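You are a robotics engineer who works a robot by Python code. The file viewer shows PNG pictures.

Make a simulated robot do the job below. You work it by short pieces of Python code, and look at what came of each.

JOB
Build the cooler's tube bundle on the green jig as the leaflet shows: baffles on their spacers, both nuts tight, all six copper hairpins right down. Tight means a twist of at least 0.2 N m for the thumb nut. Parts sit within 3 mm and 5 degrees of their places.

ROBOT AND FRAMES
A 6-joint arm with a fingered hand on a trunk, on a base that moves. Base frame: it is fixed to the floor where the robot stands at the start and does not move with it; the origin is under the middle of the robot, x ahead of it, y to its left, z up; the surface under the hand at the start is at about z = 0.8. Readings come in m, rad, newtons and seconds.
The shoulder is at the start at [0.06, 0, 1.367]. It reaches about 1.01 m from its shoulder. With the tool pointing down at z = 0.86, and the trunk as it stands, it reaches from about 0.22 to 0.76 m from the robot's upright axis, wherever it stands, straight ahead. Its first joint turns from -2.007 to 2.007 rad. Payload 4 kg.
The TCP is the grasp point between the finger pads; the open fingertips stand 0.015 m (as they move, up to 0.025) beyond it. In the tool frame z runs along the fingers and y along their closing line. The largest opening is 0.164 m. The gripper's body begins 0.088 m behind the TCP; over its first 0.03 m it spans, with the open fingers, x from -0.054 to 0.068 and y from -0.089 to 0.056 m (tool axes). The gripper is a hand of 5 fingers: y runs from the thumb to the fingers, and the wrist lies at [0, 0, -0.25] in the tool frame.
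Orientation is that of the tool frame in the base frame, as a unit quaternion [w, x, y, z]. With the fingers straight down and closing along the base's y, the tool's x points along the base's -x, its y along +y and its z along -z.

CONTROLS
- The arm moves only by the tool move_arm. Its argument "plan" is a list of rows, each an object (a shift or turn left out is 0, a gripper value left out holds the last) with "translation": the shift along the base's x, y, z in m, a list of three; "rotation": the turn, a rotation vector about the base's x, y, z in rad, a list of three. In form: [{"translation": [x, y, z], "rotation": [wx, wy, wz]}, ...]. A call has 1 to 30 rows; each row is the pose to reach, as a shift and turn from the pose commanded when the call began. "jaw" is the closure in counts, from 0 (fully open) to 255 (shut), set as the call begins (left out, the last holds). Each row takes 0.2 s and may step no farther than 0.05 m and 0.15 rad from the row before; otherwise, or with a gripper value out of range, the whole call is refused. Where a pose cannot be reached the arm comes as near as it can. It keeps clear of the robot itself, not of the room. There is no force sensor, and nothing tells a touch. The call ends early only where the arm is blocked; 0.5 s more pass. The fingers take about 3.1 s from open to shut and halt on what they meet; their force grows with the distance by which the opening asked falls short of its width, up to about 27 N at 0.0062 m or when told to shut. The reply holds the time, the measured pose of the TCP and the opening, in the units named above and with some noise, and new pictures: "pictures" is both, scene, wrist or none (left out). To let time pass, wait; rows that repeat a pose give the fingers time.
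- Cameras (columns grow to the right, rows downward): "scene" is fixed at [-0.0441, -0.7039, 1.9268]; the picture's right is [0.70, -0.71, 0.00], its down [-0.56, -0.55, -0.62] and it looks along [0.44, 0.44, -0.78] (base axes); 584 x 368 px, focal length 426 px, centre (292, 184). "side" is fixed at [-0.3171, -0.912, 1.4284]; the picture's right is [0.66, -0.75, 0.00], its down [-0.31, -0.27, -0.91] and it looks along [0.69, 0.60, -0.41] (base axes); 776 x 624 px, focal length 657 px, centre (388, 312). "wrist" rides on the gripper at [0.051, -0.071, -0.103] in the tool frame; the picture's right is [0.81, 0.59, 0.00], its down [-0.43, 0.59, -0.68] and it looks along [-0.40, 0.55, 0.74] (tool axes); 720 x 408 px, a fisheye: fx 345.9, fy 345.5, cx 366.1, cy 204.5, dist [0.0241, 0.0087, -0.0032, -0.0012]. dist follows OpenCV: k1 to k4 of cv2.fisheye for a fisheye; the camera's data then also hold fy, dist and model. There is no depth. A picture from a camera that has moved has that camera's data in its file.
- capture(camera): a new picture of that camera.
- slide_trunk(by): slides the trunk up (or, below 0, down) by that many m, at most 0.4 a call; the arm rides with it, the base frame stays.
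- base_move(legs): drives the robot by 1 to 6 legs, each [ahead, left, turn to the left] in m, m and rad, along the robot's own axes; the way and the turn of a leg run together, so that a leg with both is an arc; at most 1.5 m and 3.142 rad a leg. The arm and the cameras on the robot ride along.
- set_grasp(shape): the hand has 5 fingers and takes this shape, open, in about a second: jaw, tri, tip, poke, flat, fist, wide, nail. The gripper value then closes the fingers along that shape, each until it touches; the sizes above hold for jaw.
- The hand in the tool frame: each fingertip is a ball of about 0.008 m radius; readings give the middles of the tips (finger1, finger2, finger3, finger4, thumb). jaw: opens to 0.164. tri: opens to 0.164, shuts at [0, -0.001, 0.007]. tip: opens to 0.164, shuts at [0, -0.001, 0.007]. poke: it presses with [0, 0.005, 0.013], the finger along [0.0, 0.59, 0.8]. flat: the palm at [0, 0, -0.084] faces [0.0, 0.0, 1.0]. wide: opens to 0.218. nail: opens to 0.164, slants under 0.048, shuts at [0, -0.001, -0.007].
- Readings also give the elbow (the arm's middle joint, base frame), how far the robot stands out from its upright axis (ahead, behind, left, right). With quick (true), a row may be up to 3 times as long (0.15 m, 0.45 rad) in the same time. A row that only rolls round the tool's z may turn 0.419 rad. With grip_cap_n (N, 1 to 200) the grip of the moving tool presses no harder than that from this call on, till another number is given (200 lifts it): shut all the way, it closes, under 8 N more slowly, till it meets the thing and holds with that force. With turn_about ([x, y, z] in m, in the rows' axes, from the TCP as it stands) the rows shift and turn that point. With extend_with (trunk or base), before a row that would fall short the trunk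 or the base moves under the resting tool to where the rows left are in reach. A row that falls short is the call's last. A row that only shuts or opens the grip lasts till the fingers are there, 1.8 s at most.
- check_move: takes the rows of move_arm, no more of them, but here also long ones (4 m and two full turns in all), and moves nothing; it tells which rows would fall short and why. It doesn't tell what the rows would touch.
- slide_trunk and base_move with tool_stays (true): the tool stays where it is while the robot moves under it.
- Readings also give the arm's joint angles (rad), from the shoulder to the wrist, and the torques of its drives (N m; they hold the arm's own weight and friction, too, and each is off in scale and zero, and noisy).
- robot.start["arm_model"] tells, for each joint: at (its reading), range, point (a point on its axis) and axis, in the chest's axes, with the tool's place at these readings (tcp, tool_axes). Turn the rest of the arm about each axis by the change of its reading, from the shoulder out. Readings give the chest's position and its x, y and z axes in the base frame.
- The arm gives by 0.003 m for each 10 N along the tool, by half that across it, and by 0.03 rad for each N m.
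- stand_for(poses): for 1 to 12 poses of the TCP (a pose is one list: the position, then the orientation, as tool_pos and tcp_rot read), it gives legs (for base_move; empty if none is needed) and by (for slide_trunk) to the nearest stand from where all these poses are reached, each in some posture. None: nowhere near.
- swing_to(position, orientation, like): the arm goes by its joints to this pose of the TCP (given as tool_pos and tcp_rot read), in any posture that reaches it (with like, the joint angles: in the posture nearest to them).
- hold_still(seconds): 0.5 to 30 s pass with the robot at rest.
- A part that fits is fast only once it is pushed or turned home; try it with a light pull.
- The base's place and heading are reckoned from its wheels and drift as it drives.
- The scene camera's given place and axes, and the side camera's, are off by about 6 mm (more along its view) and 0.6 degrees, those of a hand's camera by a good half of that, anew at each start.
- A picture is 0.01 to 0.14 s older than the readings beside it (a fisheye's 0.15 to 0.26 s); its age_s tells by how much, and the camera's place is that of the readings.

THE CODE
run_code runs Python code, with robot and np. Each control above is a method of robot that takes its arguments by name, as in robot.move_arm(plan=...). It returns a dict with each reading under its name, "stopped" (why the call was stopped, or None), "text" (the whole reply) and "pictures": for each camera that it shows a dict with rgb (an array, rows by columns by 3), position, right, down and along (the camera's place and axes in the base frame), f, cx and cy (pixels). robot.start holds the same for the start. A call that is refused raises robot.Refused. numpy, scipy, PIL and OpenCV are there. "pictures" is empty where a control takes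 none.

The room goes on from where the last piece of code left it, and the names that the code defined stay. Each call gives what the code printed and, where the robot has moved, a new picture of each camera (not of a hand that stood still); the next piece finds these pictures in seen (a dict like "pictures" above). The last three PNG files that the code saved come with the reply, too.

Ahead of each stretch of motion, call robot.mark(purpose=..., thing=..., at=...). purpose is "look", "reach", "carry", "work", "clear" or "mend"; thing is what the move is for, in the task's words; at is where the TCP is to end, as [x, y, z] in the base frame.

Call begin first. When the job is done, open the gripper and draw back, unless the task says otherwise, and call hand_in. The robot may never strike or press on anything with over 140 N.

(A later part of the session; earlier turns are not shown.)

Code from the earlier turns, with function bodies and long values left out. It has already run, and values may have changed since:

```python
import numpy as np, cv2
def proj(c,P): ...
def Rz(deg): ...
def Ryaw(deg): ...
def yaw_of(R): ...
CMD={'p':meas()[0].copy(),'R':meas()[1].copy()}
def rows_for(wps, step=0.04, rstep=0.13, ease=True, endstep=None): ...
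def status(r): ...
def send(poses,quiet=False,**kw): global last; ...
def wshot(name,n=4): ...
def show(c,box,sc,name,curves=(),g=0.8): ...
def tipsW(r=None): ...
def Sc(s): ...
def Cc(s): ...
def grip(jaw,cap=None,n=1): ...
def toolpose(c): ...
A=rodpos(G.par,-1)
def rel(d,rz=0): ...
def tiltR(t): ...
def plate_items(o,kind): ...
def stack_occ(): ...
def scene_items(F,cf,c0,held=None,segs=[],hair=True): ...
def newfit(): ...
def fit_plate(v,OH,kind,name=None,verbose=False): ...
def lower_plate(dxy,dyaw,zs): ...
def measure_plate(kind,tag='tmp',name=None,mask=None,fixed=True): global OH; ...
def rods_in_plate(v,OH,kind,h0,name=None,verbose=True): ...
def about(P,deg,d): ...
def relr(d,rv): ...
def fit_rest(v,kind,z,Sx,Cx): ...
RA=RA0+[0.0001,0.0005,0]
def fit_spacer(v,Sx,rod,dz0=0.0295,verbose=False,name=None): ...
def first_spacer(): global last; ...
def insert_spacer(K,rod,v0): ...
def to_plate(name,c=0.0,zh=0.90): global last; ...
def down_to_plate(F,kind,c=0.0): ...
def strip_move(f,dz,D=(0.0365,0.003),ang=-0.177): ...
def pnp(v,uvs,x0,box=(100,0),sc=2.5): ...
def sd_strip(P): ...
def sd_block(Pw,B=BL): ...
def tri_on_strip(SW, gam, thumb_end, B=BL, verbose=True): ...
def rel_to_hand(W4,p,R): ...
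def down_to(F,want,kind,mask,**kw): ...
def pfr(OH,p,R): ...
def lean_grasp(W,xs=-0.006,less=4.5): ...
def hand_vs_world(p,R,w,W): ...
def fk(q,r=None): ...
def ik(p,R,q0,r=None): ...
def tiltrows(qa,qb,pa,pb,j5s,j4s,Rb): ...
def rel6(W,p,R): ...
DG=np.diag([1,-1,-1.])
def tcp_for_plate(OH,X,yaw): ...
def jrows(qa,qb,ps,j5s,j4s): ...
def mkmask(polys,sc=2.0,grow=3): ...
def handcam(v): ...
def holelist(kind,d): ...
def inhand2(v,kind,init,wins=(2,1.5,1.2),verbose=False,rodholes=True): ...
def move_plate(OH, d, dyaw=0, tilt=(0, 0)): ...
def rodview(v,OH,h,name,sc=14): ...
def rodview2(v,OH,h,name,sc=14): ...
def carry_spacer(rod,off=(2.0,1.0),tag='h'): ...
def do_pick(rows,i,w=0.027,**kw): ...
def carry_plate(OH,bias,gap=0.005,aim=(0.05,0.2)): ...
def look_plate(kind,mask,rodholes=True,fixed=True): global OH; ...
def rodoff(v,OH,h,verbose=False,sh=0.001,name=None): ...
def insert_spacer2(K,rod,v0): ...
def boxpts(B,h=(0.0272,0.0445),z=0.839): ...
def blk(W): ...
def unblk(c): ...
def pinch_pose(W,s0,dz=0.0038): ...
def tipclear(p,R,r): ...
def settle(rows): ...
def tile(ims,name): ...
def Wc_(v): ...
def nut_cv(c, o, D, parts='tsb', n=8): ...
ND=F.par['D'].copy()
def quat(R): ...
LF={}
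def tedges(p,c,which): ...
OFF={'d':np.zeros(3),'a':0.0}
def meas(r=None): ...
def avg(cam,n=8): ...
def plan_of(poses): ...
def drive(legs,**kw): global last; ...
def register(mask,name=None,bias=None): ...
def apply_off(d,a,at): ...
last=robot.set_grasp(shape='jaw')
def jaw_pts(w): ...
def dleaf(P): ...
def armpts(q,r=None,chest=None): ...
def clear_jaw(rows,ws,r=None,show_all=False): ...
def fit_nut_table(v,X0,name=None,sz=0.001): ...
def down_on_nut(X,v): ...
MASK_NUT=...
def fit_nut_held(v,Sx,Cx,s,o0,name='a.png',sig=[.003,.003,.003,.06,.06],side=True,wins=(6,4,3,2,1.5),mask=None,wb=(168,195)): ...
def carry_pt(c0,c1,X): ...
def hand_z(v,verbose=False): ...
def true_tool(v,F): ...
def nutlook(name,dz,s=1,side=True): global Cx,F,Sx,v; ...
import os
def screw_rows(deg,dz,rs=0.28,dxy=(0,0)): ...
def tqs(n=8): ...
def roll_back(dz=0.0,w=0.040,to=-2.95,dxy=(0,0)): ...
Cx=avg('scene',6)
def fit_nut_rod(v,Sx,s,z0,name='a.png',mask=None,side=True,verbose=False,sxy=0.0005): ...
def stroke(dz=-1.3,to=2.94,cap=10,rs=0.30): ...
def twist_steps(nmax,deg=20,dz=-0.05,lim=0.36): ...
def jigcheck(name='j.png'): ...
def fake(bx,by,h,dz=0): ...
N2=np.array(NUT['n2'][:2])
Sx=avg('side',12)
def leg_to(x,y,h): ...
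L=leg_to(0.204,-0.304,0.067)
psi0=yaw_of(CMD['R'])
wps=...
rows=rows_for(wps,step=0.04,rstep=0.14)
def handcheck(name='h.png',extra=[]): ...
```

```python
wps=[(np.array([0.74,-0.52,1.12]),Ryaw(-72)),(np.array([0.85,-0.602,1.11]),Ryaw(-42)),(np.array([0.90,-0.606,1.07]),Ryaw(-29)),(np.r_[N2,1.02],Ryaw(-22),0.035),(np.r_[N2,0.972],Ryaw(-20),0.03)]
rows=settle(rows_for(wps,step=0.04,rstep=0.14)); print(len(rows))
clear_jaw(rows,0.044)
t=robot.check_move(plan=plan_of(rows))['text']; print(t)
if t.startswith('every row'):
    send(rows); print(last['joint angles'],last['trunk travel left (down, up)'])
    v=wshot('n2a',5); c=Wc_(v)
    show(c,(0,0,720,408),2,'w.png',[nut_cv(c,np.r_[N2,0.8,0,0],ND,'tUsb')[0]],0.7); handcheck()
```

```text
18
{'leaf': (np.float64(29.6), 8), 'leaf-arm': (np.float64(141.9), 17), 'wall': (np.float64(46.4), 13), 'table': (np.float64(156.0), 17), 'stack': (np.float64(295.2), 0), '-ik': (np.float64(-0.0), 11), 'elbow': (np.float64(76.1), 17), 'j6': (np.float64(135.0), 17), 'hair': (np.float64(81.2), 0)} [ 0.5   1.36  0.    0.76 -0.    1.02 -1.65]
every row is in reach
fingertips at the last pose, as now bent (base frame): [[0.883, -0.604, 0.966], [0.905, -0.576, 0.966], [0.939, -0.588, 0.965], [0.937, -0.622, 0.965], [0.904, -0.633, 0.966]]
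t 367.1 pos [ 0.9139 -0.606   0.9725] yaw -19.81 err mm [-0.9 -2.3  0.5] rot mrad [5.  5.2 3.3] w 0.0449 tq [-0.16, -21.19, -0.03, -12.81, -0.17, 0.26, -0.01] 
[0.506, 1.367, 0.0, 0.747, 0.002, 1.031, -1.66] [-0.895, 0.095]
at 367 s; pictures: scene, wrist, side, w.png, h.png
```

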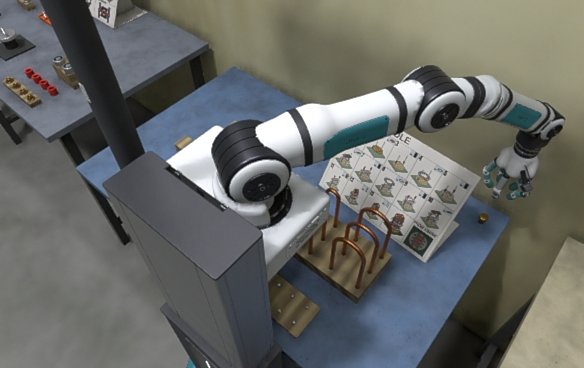

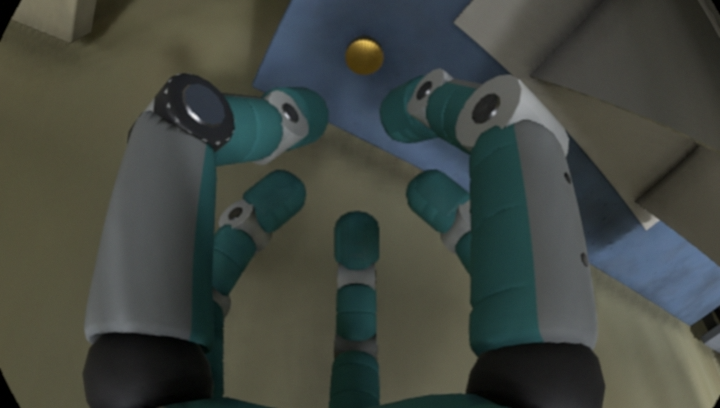

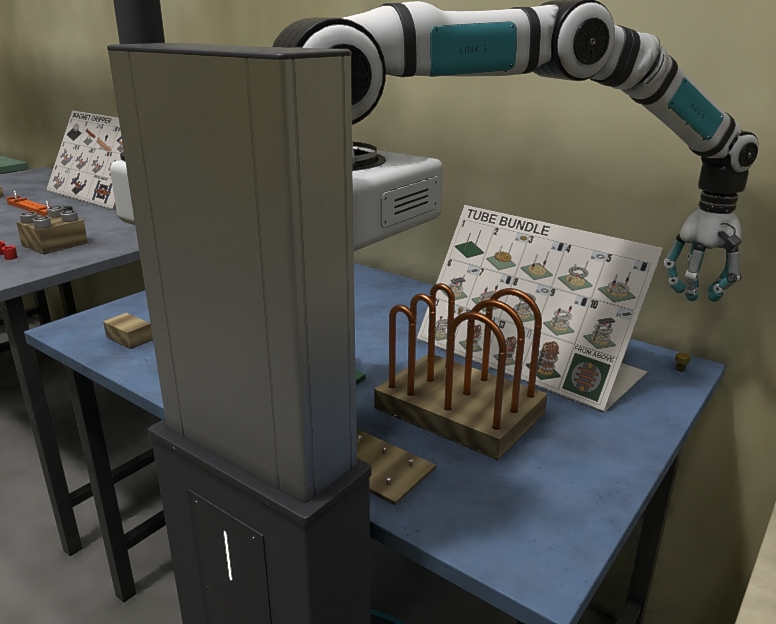

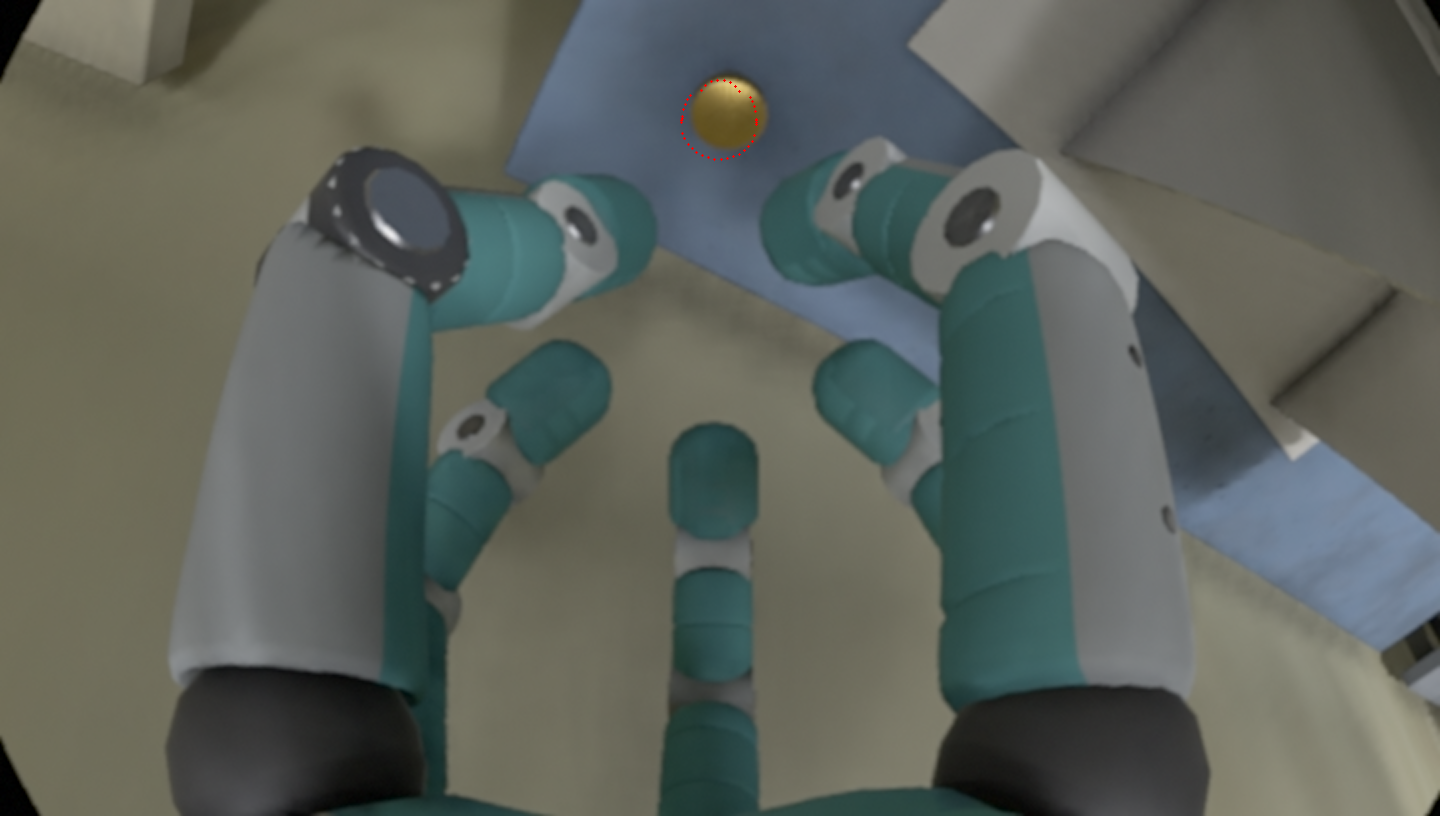

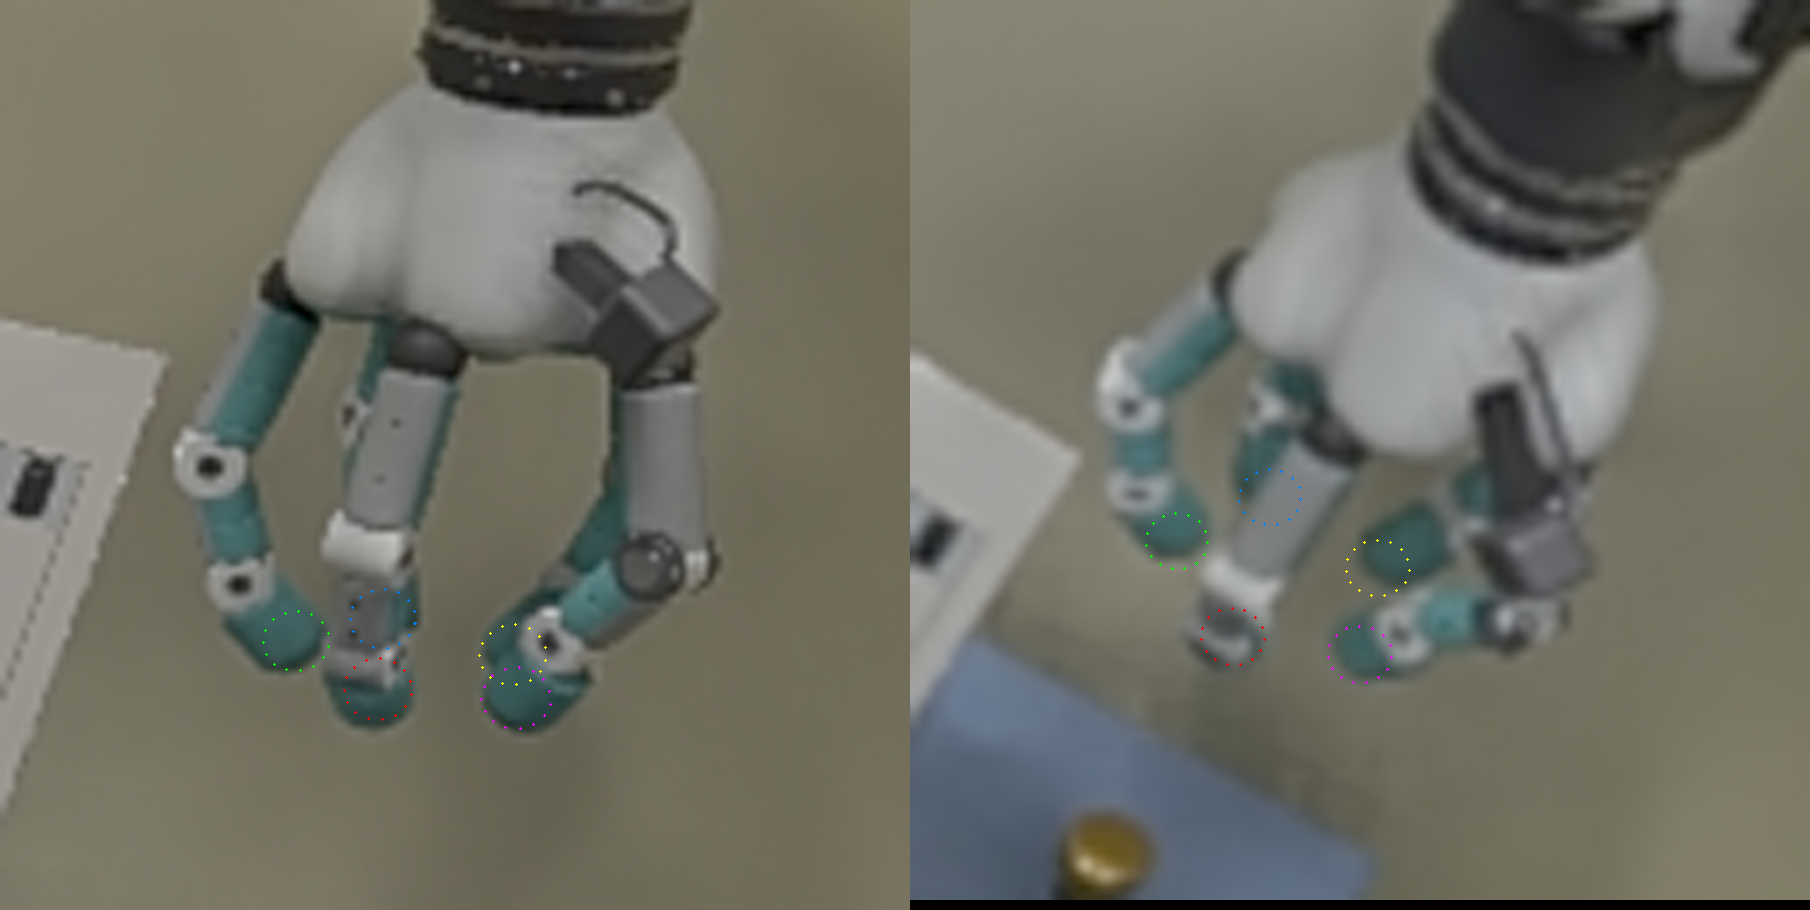

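```python
X2=fit_nut_table(v,np.r_[N2+[-0.004,0.0],0.8],'n.png'); print(X2)
Sx=avg('side',4); Cx=avg('scene',4)
A=armpts(np.array(last['joint angles'])); print(np.round(A,3))
fa=np.array([A[3]+(A[5]-A[3])*s for s in np.linspace(0,1,20)])
tile([show(Sc(Sx),(526,0,776,400),2.5,None,[fa,fa-[0,0,0.141],LF['TR']],0.7),show(Cc(Cx),(384,40,584,260),4.5,None,[fa,fa-[0,0,0.141],LF['TR']],0.7)],'a.png')
print(dleaf(fa-[0,0,0.141]))
```

```text
n:33/40,0.13
o [ 909.45 -602.97  800.3 ] +- [0.24 0.17 0.75]
Traceback (most recent call last):
  File "code187", line 2, in <module>
    X2=fit_nut_table(v,np.r_[N2+[-0.004,0.0],0.8],'n.png'); print(X2)
  File "code156", line 5, in fit_nut_table
    if name: u=proj(c,F.par['o']+[0,0,0.02]).astype(int); F.draw(cf,(u[0]-60,u[1]-60,u[0]+60,u[1]+60),7,name,0.7)
                                                          ~~~~~~^^^^^^^^^^^^^^^^^^^^^^^^^^^^^^^^^^^^^^^^^^^^^^^^^
  File "code11", line 89, in draw
    im=cv2.resize(c['rgbf'][y0:y1,x0:x1],None,fx=sc,fy=sc,interpolation=cv2.INTER_CUBIC); im=np.ascontiguousarray((255*(np.clip(im,0,255)/255)**g).astype(np.uint8))
cv2.error: OpenCV(4.12.0) /io/opencv/modules/imgproc/src/resize.cpp:4208: error: (-215:Assertion failed) !ssize.empty() in function 'resize'
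at 367 s; pictures: none, as the robot has not moved
```

```python
X2=fit_nut_table(v,np.r_[N2+[-0.004,0.0],0.8]); print(X2)
Sx=avg('side',4); Cx=avg('scene',4)
A=armpts(np.array(last['joint angles'])); print(np.round(A,3))
fa=np.array([A[3]+(A[5]-A[3])*s for s in np.linspace(0,1,20)])
tile([show(Sc(Sx),(526,0,776,400),2.5,None,[fa,fa-[0,0,0.141],LF['TR']],0.7),show(Cc(Cx),(384,40,584,260),4.5,None,[fa,fa-[0,0,0.141],LF['TR']],0.7)],'a.png')
print(dleaf(fa-[0,0,0.141]))
```

```text
n:33/40,0.13
o [ 909.45 -602.97  800.3 ] +- [0.24 0.17 0.75]
nut - tool [  -4.45    3.03 -172.2 ]
[ 0.9095 -0.603   0.8003]
[[ 0.263 -0.307  1.267]
 [ 0.263 -0.307  1.367]
 [ 0.358 -0.351  1.389]
 [ 0.584 -0.455  1.4  ]
 [ 0.703 -0.51   1.366]
 [ 0.916 -0.609  1.223]
 [ 0.916 -0.608  1.153]]
[0.3005 0.281  0.2616 0.2424 0.2232 0.2041 0.1852 0.1666 0.1482 0.1303 0.1131 0.0968 0.0821 0.07   0.0625 0.0616 0.0675 0.0787 0.0934 0.1103]
at 367 s; pictures: a.png
```

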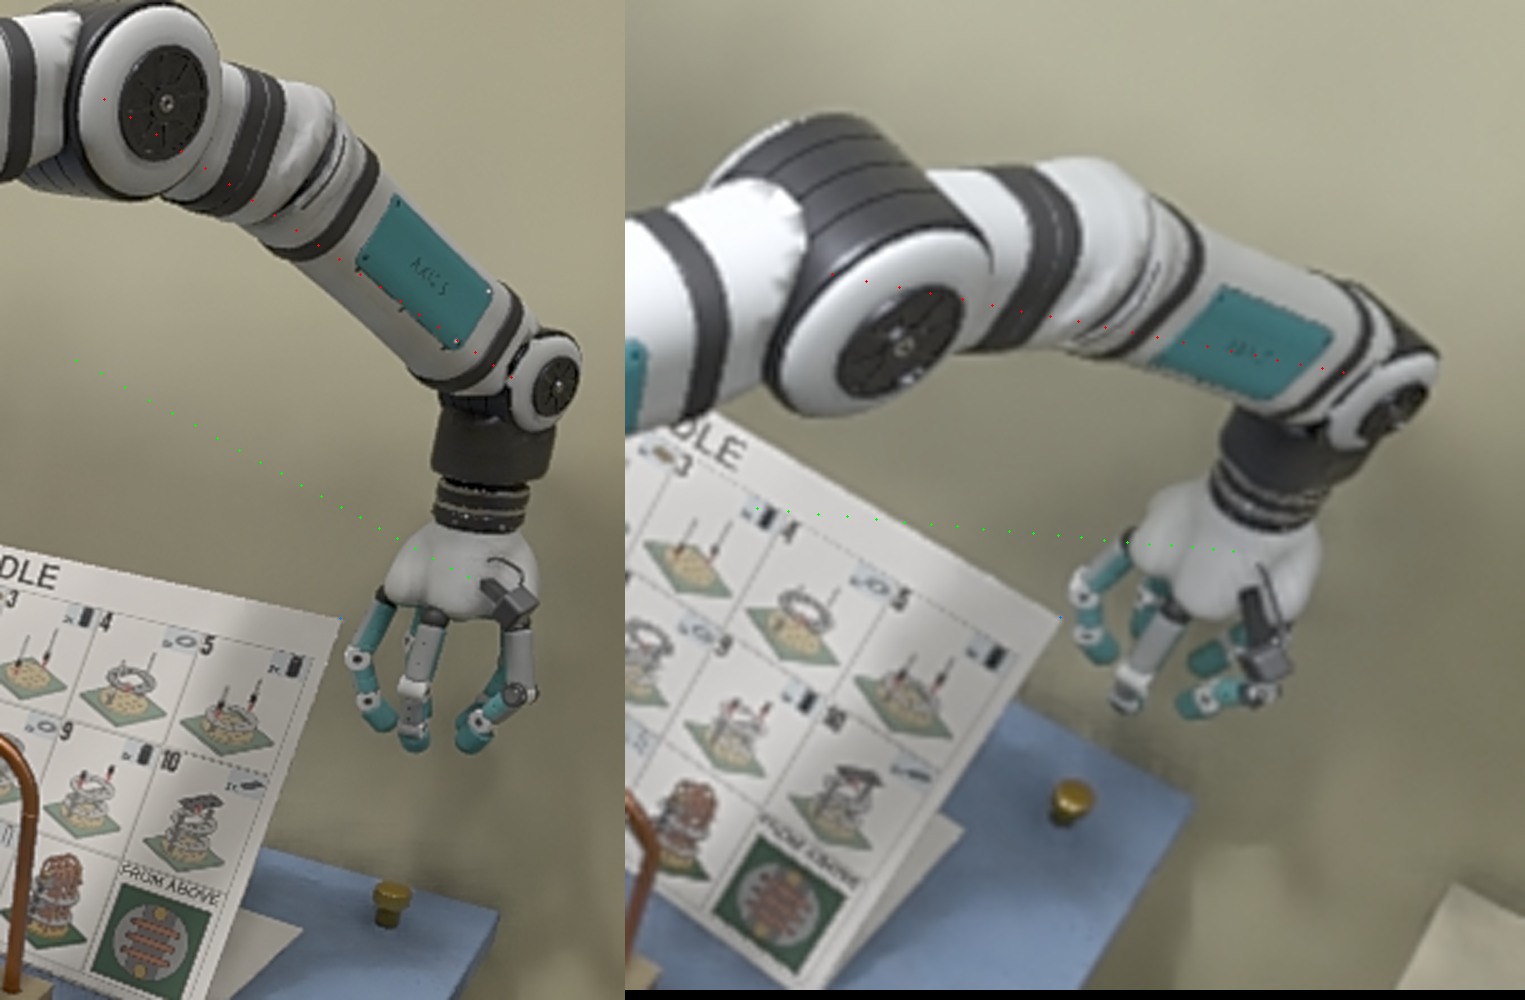

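```python
def trunk(by):
    global last
    z0=last['trunk travel left (down, up)'][1]
    last=robot.slide_trunk(by=by); z1=last['trunk travel left (down, up)'][1]
    CMD['p']=CMD['p']+[0,0,z0-z1]; print(z0-z1,last['stopped']); status(last)
trunk(-0.10)
v=wshot('n2b',6)
X2=fit_nut_table(v,X2,'n.png'); print(X2)
```

```text
-0.1 None
t 369.1 pos [ 0.9147 -0.605   0.8721] yaw -19.81 err mm [-0.1 -1.3  0.1] rot mrad [5.  5.2 3.3] w 0.0449 tq [0.07, -21.47, -0.54, -12.48, -0.04, 0.16, -0.04] 
n:27/27,0.16
o [ 907.23 -604.85  799.81] +- [0.24 0.13 0.48]
nut - tool [ -7.47   0.15 -72.29]
[ 0.9072 -0.6049  0.7998]
at 369 s; pictures: scene, wrist, side, n.png
```

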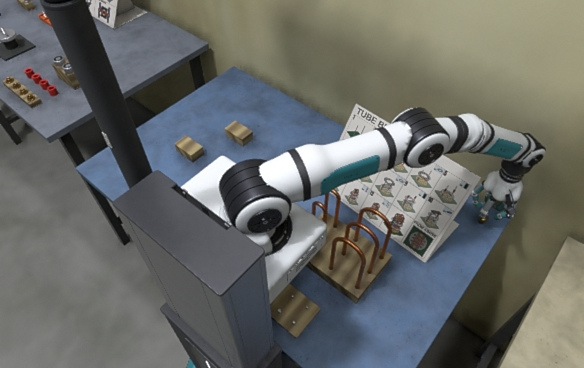

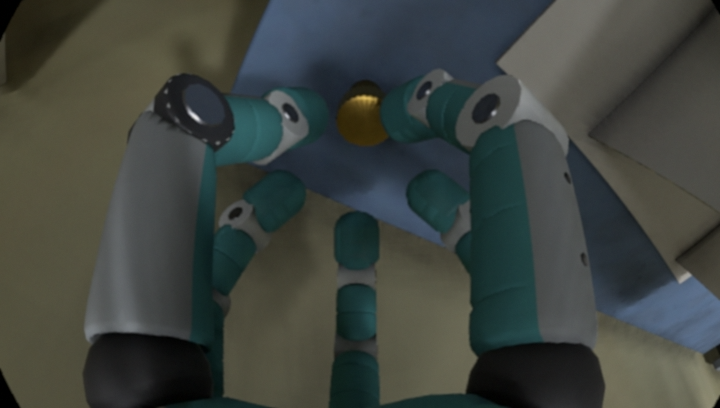

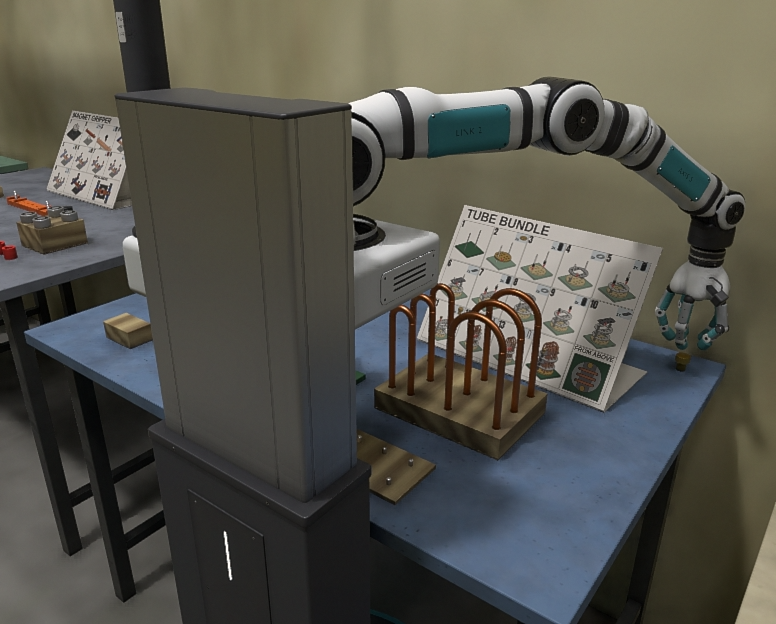

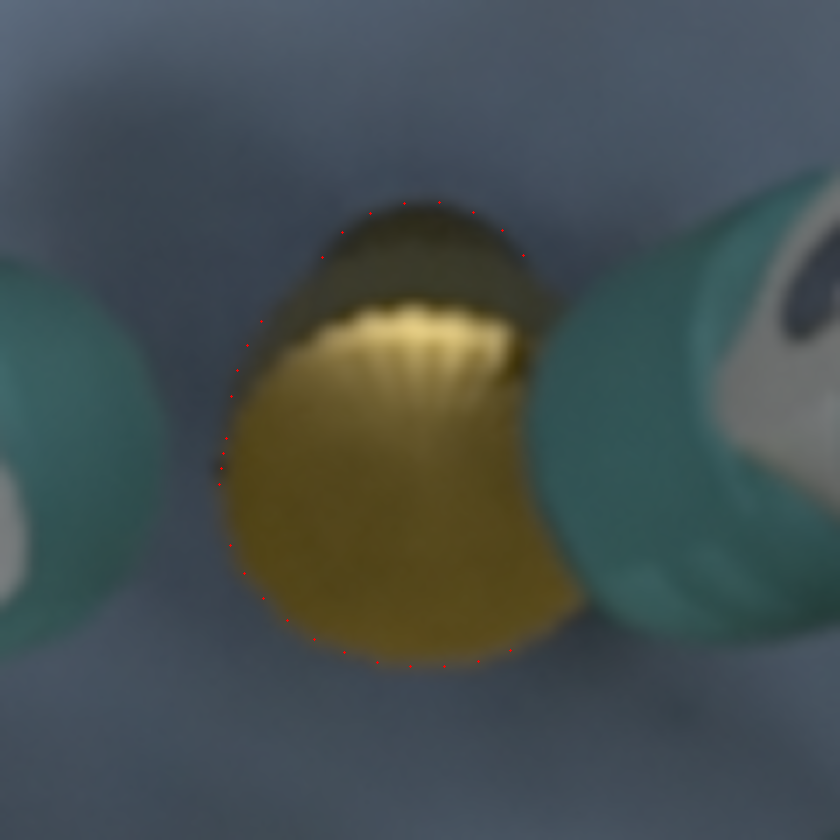

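```python
tp,tR=toolpose(v); print('nut - tool(cam)',(X2-tp)*1e3, tp, v['tp'])
cfing=CMD['R']@DG@np.array([0.0009,0.0006,0]); print(cfing)
T=CMD['p']+(np.r_[X2[:2],0.8315]-tp)-np.r_[cfing[:2],0]; R=CMD['R']; print(T)
rows=settle(rows_for([(T+[0,0,0.016],R),(T,R,0.009)],step=0.016)); clear_jaw(rows,0.044)
send(rows)
v=wshot('n2c',6)
X2=fit_nut_table(v,X2,'n.png',sz=0.0015); tp,tR=toolpose(v); print('nut top in tool',tR.T@(X2+[0,0,0.0303]-tp)*1e3)
```

```text
nut - tool(cam) [ -7.3761   0.9605 -71.4302] [ 0.9146 -0.6058  0.8712] [ 0.9147 -0.605   0.8721]
[-0.0011 -0.0003  0.    ]
[ 0.9084 -0.6025  0.8323]
{'leaf': (np.float64(45.7), 6), 'leaf-arm': (np.float64(14.9), 6), 'wall': (np.float64(48.9), 0), 'table': (np.float64(16.3), 6), 'stack': (np.float64(613.4), 2), '-ik': (np.float64(-0.0), 6), 'elbow': (np.float64(74.5), 6), 'j6': (np.float64(134.9), 6), 'hair': (np.float64(295.7), 2)} [ 0.5   1.42  0.    0.74 -0.    0.97 -1.65]
t 370.5 pos [ 0.91   -0.6041  0.8317] yaw -19.81 err mm [ 1.6 -1.6 -0.6] rot mrad [5.3 7.2 3.3] w 0.0449 tq [0.41, -22.05, -0.15, -11.61, -0.14, 0.01, -0.05] 
n:31/40,0.11
o [ 909.37 -604.23  800.33] +- [0.17 0.1  0.23]
nut - tool [ -0.63  -0.13 -31.37]
nut top in tool [ 0.7196 -0.8489  0.0236]
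at 371 s; pictures: scene, wrist, side, n.png
```

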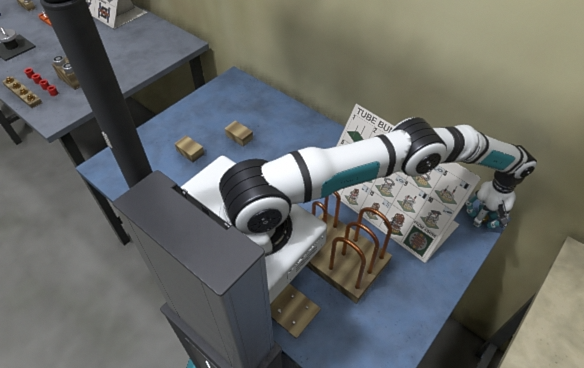

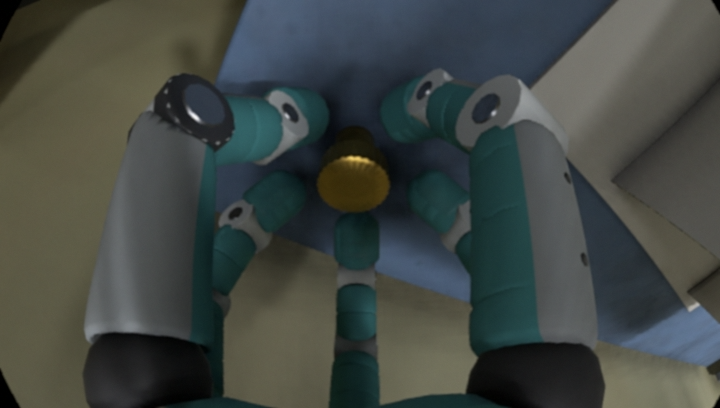

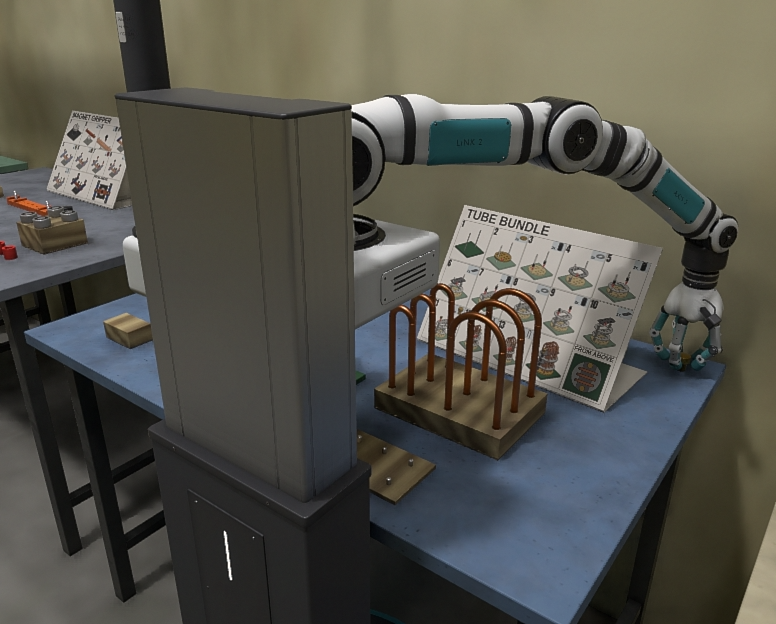

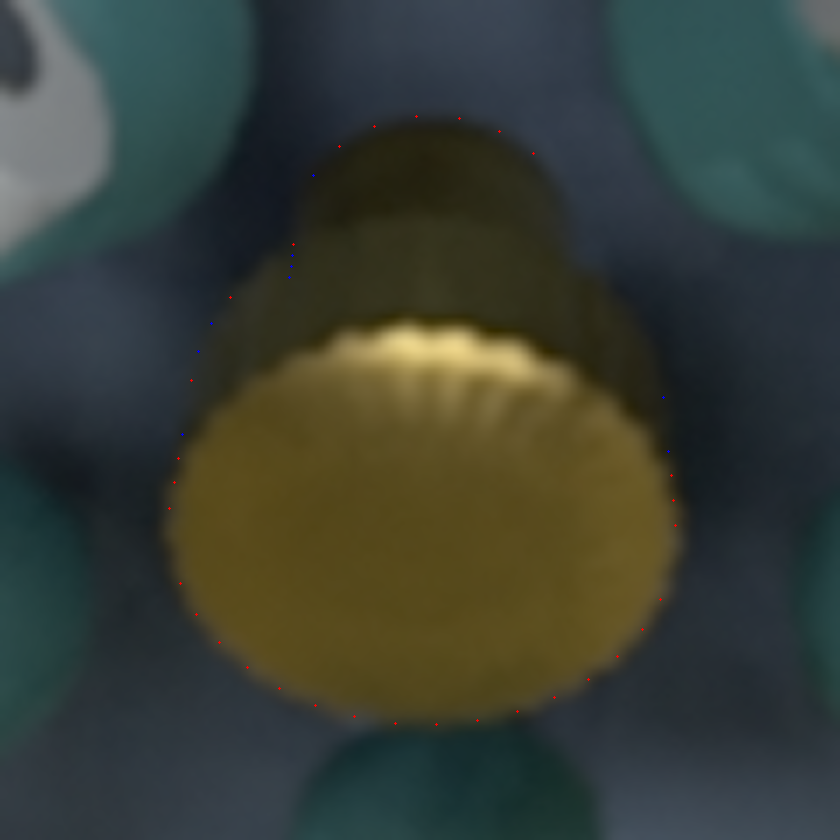

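```python
grip(255,cap=10)
robot.mark(purpose='carry',thing='second thumb nut',at=[float(RA[0]),float(RA[1]),0.993])
send(rows_for([rel([0,0,45])],step=0.016))
v=wshot('n2d',4); print(last['fingertips'])
```

```text
t 372.3 pos [ 0.9099 -0.6041  0.8313] yaw -19.81 err mm [ 1.5 -1.6 -1. ] rot mrad [5.3 7.2 3.3] w 0.0213 tq [0.38, -22.51, -0.62, -12.0, -0.03, 0.14, -0.07] 
tips [[0.0181, -0.0057, 0.0064], [0.0113, 0.0142, 0.006], [-0.0107, 0.0148, 0.0067], [-0.0183, -0.0062, 0.0073], [0.0005, -0.0189, 0.006]] radii [0.019  0.0181 0.0183 0.0193 0.0189]
t 373.5 pos [ 0.9078 -0.6031  0.8774] yaw -19.81 err mm [-0.6 -0.6  0.1] rot mrad [5.3 7.2 3.3] w 0.0213 tq [-0.25, -22.36, -0.38, -12.26, 0.03, 0.13, -0.01] 
[[0.0181, -0.0057, 0.0064], [0.0113, 0.0142, 0.006], [-0.0107, 0.0148, 0.0067], [-0.0183, -0.0062, 0.0073], [0.0005, -0.0189, 0.006]]
at 374 s; pictures: scene, wrist, side
```

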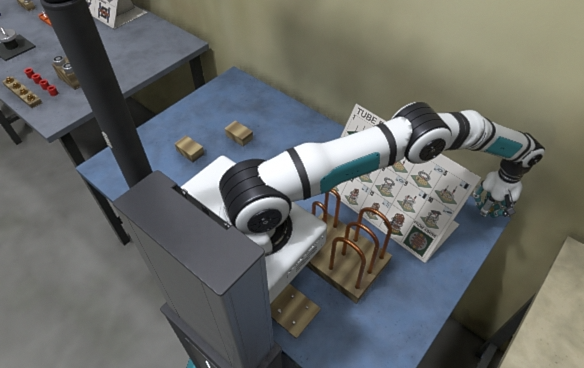

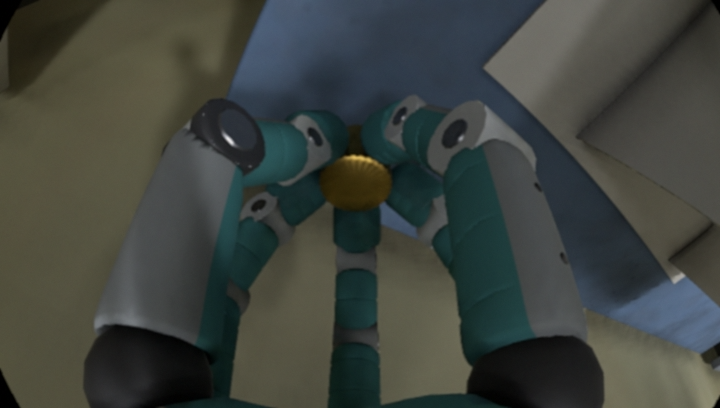

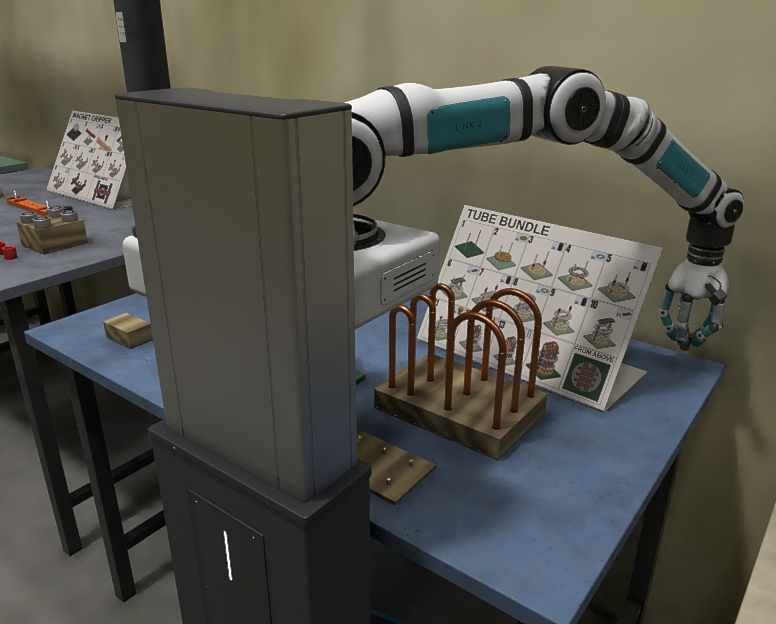

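```python
BT=np.array([-0.082,-0.17]); b=np.array(last['robot x, y, heading'])
Tm=np.r_[RA[:2]-(BT-b[:2]),1.07]; print(Tm)
trunk(0.10)
wps=[(np.array([0.904,-0.604,1.07]),Ryaw(-12)),(np.array([0.885,-0.60,1.118]),Ryaw(-3)),(np.array([0.83,-0.585,1.135]),Ryaw(8)),(np.array([0.73,-0.48,1.125]),Ryaw(35)),(Tm,Ryaw(89))]
rows=rows_for(wps,step=0.04,rstep=0.14); print(len(rows))
clear_jaw(rows,0.024)
print('nut to leaflet',min(dleaf(np.array([p+[0,0,-0.025] for p,R in rows])))-0.011)
t=robot.check_move(plan=plan_of(rows))['text']; print(t)
```

```text
[ 0.6025 -0.2216  1.07  ]
0.1 None
t 375.2 pos [ 0.9082 -0.6043  0.9774] yaw -19.81 err mm [-0.2 -1.8  0.1] rot mrad [5.3 7.2 3.3] w 0.0216 tq [0.53, -21.87, -0.28, -11.9, -0.13, -0.02, -0.05] 
18
{'leaf': (np.float64(48.2), 6), 'leaf-arm': (np.float64(161.8), 0), 'wall': (np.float64(55.7), 0), 'table': (np.float64(180.1), 0), 'stack': (np.float64(188.1), 17), '-ik': (np.float64(-0.0), 4), 'elbow': (np.float64(86.5), 0), 'j6': (np.float64(12.7), 17), 'hair': (np.float64(70.5), 17)} [-0.17  0.37  0.    2.39 -0.01  0.38 -2.87]
nut to leaflet 0.030671347790924574
every row is in reach
fingertips at the last pose, as now bent (base frame): [[0.608, -0.241, 1.063], [0.587, -0.233, 1.064], [0.588, -0.211, 1.063], [0.609, -0.205, 1.063], [0.62, -0.223, 1.064]]
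at 375 s; pictures: scene, wrist, side
```

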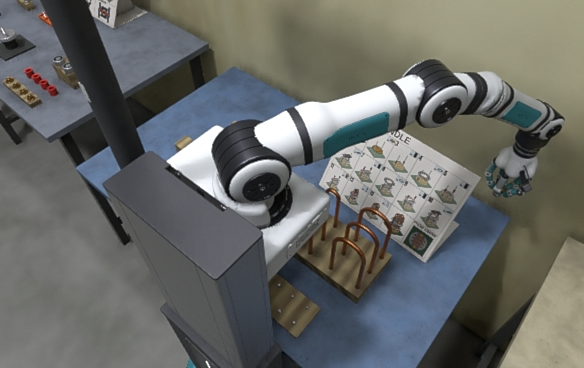

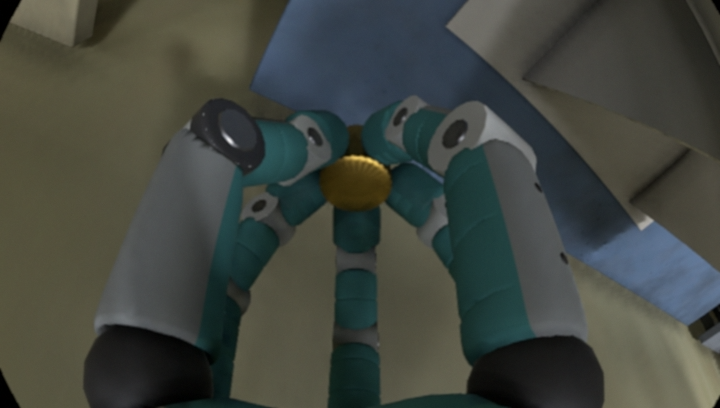

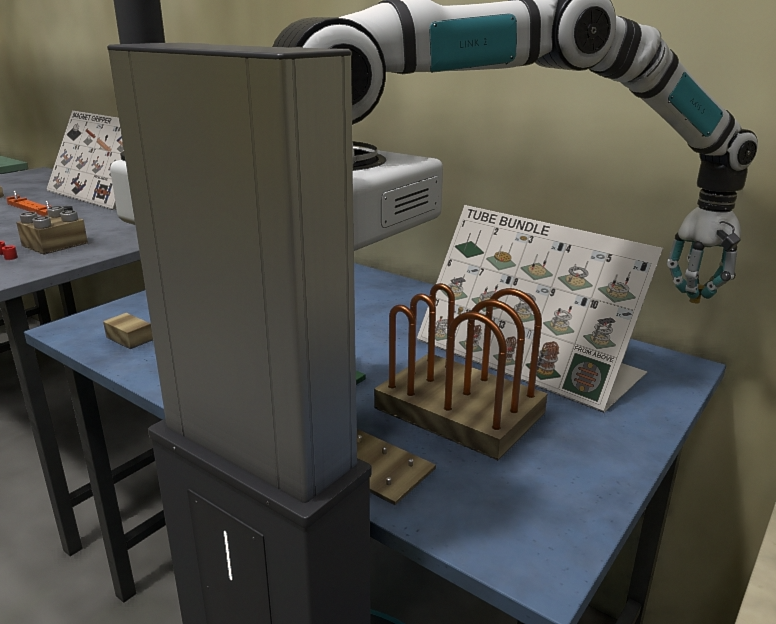

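```python
wps[-1]=(Tm,Ryaw(92)); rows=rows_for(wps,step=0.04,rstep=0.14)
send(rows); print(last['joint angles'])
A0=np.array(last['chest axes']); h0=np.arctan2(A0[0,1],A0[0,0]); p0=meas()[0]; R0_=CMD['R'].copy(); e0=meas()[0]-CMD['p']; Rm0=meas()[1]
b=np.array(last['robot x, y, heading']); d=Rz(-np.degrees(h0))@np.r_[BT-b[:2],0]; L=[float(d[0]),float(d[1]),0.0]; print(L)
drive([L]); print(last['robot x, y, heading'],last['chest axes'],last['joint angles'])
handcheck()
```

```text
t 380.0 pos [ 0.6016 -0.2233  1.0675] yaw 91.95 err mm [-0.9 -1.7 -2.5] rot mrad [-7.1  1.3 -1. ] w 0.0212 tq [0.25, -10.48, -0.85, -6.56, 0.0, 0.03, -0.06] 
[-0.157, 0.375, 0.0, 2.393, -0.017, 0.374, -2.93]
[-0.27462009816256555, 0.15907234733033537, 0.0]
 [ 0.2035 -0.3086  0.078 ] [-0.0826 -0.1698  0.084 ]
t 382.7 pos [ 0.3186 -0.0829  1.0681] yaw 92.27 err mm [ 2.7 -2.5 -1.9] rot mrad [-8.5 -0.2 -1.3] w 0.0216 tq [0.47, -10.7, -0.34, -5.59, -0.07, -0.06, -0.05] 
[-0.0826, -0.1698, 0.084] [[0.997, 0.078, -0.0009], [-0.078, 0.997, -0.0012], [0.0008, 0.0013, 1.0]] [-0.159, 0.375, 0.0, 2.395, -0.019, 0.374, -2.929]
at 383 s; pictures: scene, wrist, side, h.png
```

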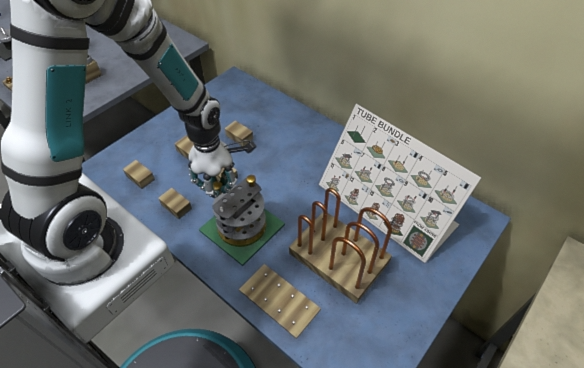

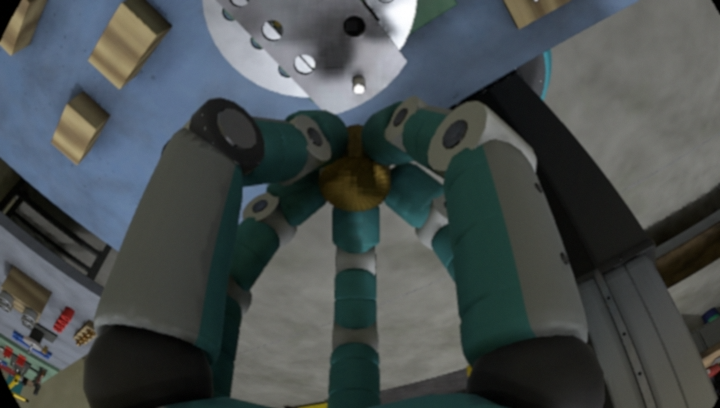

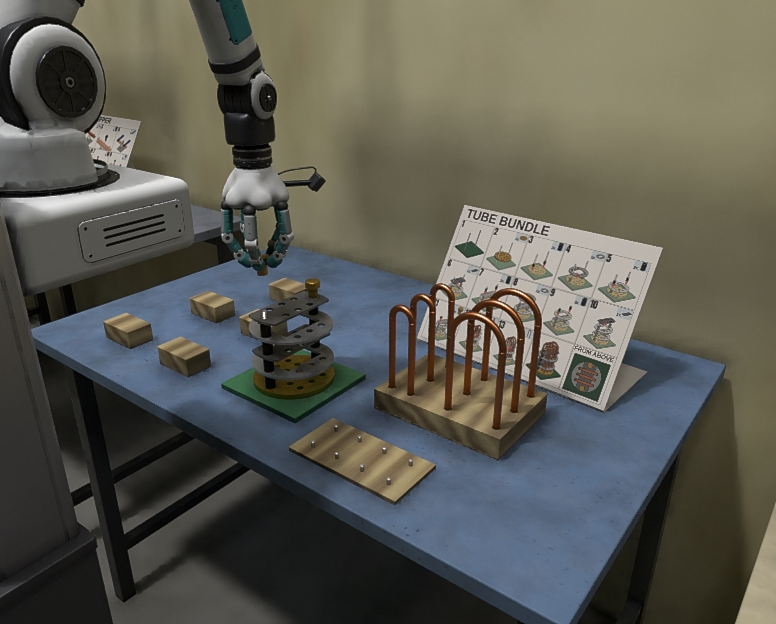

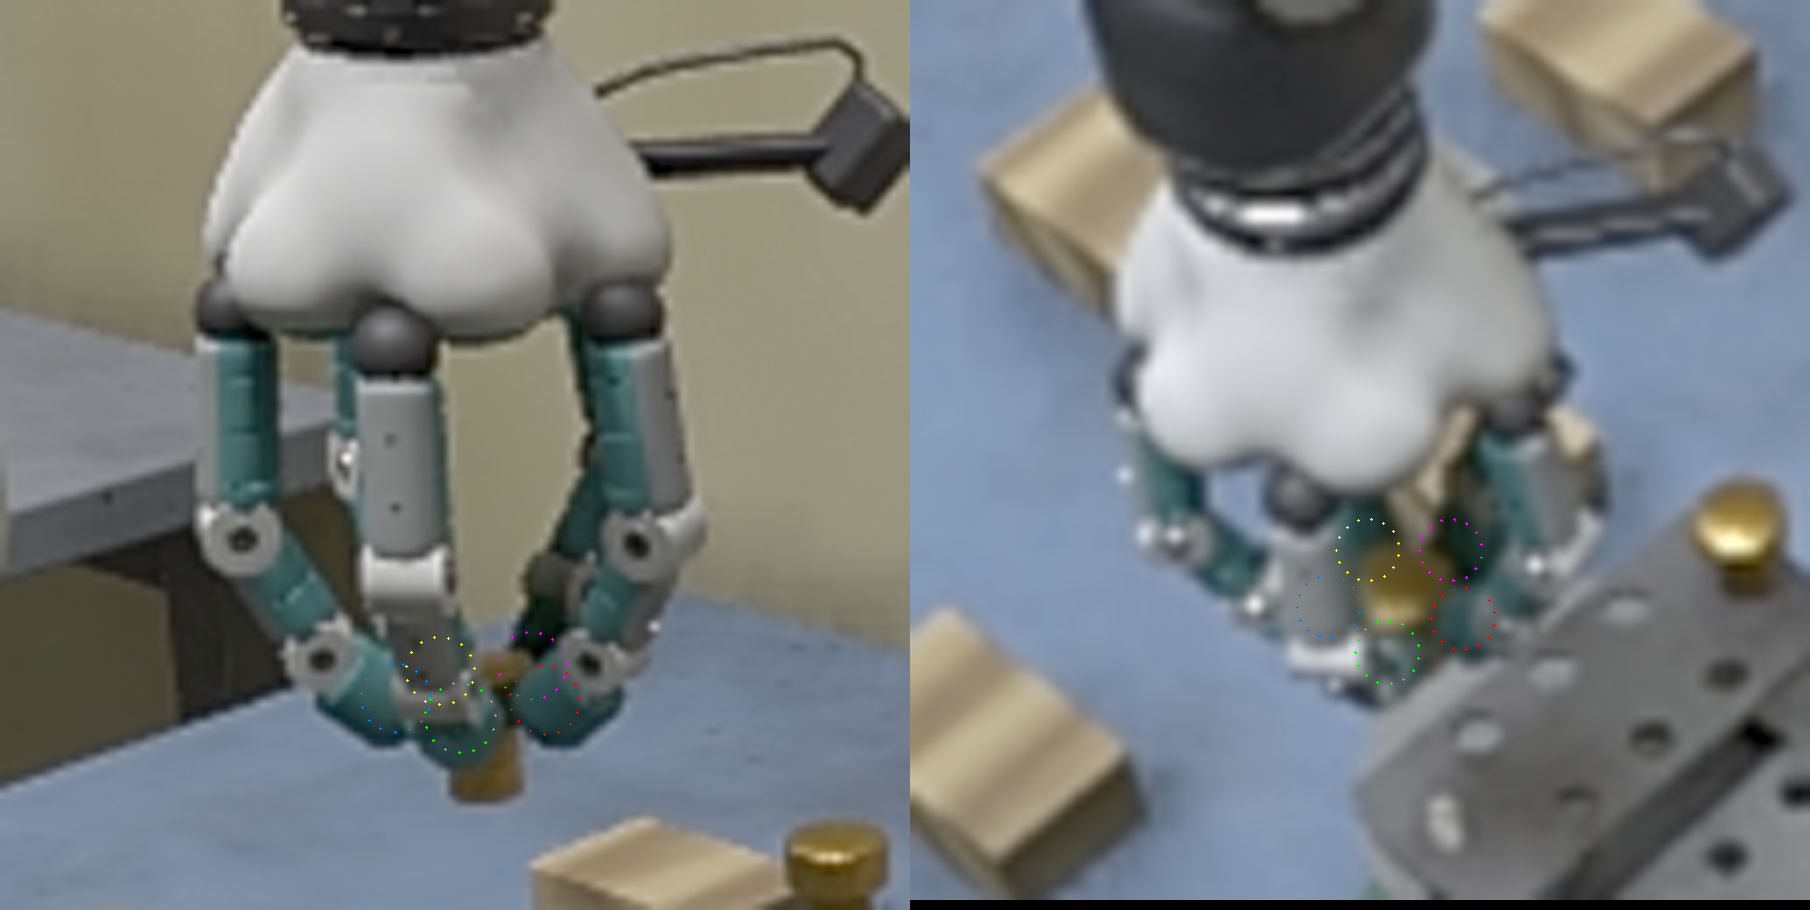

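```python
d,a,at=register(MASK_NUT,'r.png')
```

```text
ringh:12/17,0.22 ringr:23/25,0.28 striph:52/54,0.35 stripr:22/25,0.15 jig:6/7,0.07
n [-2.51  1.35  4.95 -0.42  0.3  -0.66] +- [2.3  3.32 1.63 0.7  0.65 0.39]
dr [-0.02] +- [0.06]
true - reading [ 1.55 -1.    0.96] rot [-2.1  3.4 -2.8]
at 383 s; pictures: r.png
```

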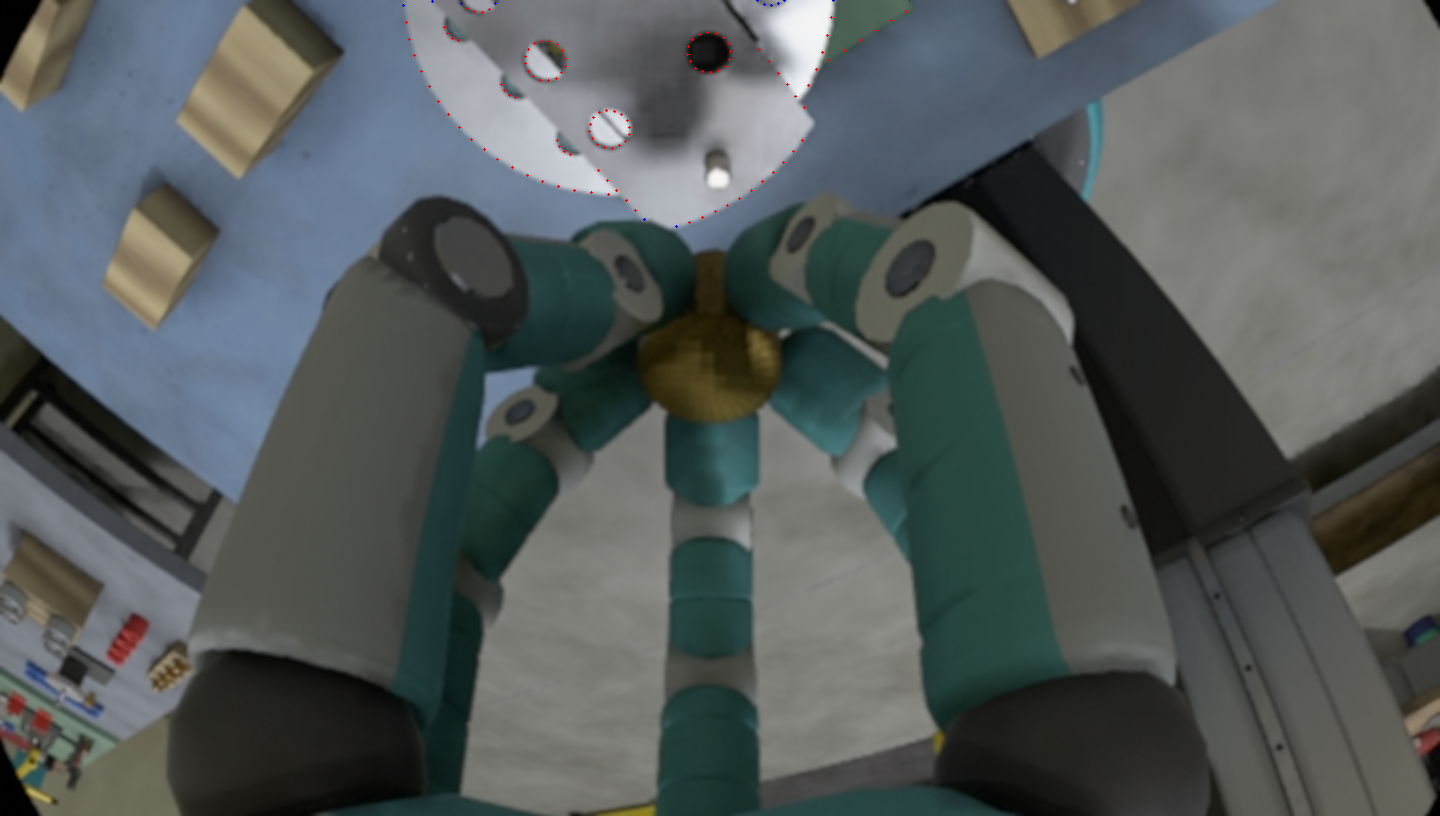

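```python
apply_off(d,-0.002,at); CMD['p'][:2]+=np.array([0.0022,-0.0022]); print(CMD['p'],meas()[0])
v=wshot('n2e',6); Sx=avg('side',12); Cx=avg('scene',6)
tp,tR=toolpose(v); o1=np.r_[tp+tR@np.array([0,0,0.0305]),0,0]
F=fit_nut_held(v,Sx,Cx,-1,o1)
tp,tR=true_tool(v,F); o=F.par['o']; print('true tcp',tp,'cmd',CMD['p'],'axis',tR[:,2],'nut bottom in tool',tR.T@(o[:3]-tp)*1e3,'top',tR.T@(o[:3]+tiltR(o[3:5])[:,2]*0.0303-tp)*1e3); os.remove('b.png')
```

```text
{'d': array([ 0.0017, -0.0004,  0.    ]), 'a': -0.002}
[ 0.3197 -0.0836  1.07  ] [ 0.3201 -0.0839  1.0681]
ringh:12/19,0.23 ringr:23/25,0.27 striph:52/60,0.33 stripr:22/25,0.15 jig:6/7,0.16
n [-3.48  0.85  2.61 -0.07  1.39  0.65] +- [1.74 2.22 1.4  0.46 0.48 0.37]
dr [-0.] +- [0.06]
ringh:12/19,0.31 ringr:23/25,0.24 striph:52/60,0.35 stripr:22/25,0.11 jig:6/7,0.18 wtop:19/20,0.15 wbot:4/4,0.47 sshank:8/8,0.10 sbot:6/6,0.07 stop:3/6,0.07
n [-2.42  0.91  3.19 -0.17  1.7   0.72] +- [1.62 2.21 1.35 0.45 0.43 0.35]
o [ 319.54  -84.53 1036.06  -30.71  -37.62] +- [ 0.34  0.43  0.39 16.93 20.92]
dr [-0.03] +- [0.06]
ds [-0.05  0.29  0.01  0.    0.    0.  ] +- [0.28 0.24 0.3  0.01 0.01 0.01]
rh [13.35] +- [0.1]
rs [8.63] +- [0.2]
bottom - rod top mm [ 2.6  -1.06 65.92] axis [-37.6  30.7 998.8] top-rod [ 1.66 -0.29]
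true tcp [ 0.32  -0.084  1.069] cmd [ 0.3197 -0.0836  1.07  ] axis [-0.0023 -0.0094 -1.    ] nut bottom in tool [ 0.2385  0.3784 32.8975] top [-0.4496  1.5636  2.6285]
at 383 s; pictures: a.png
```

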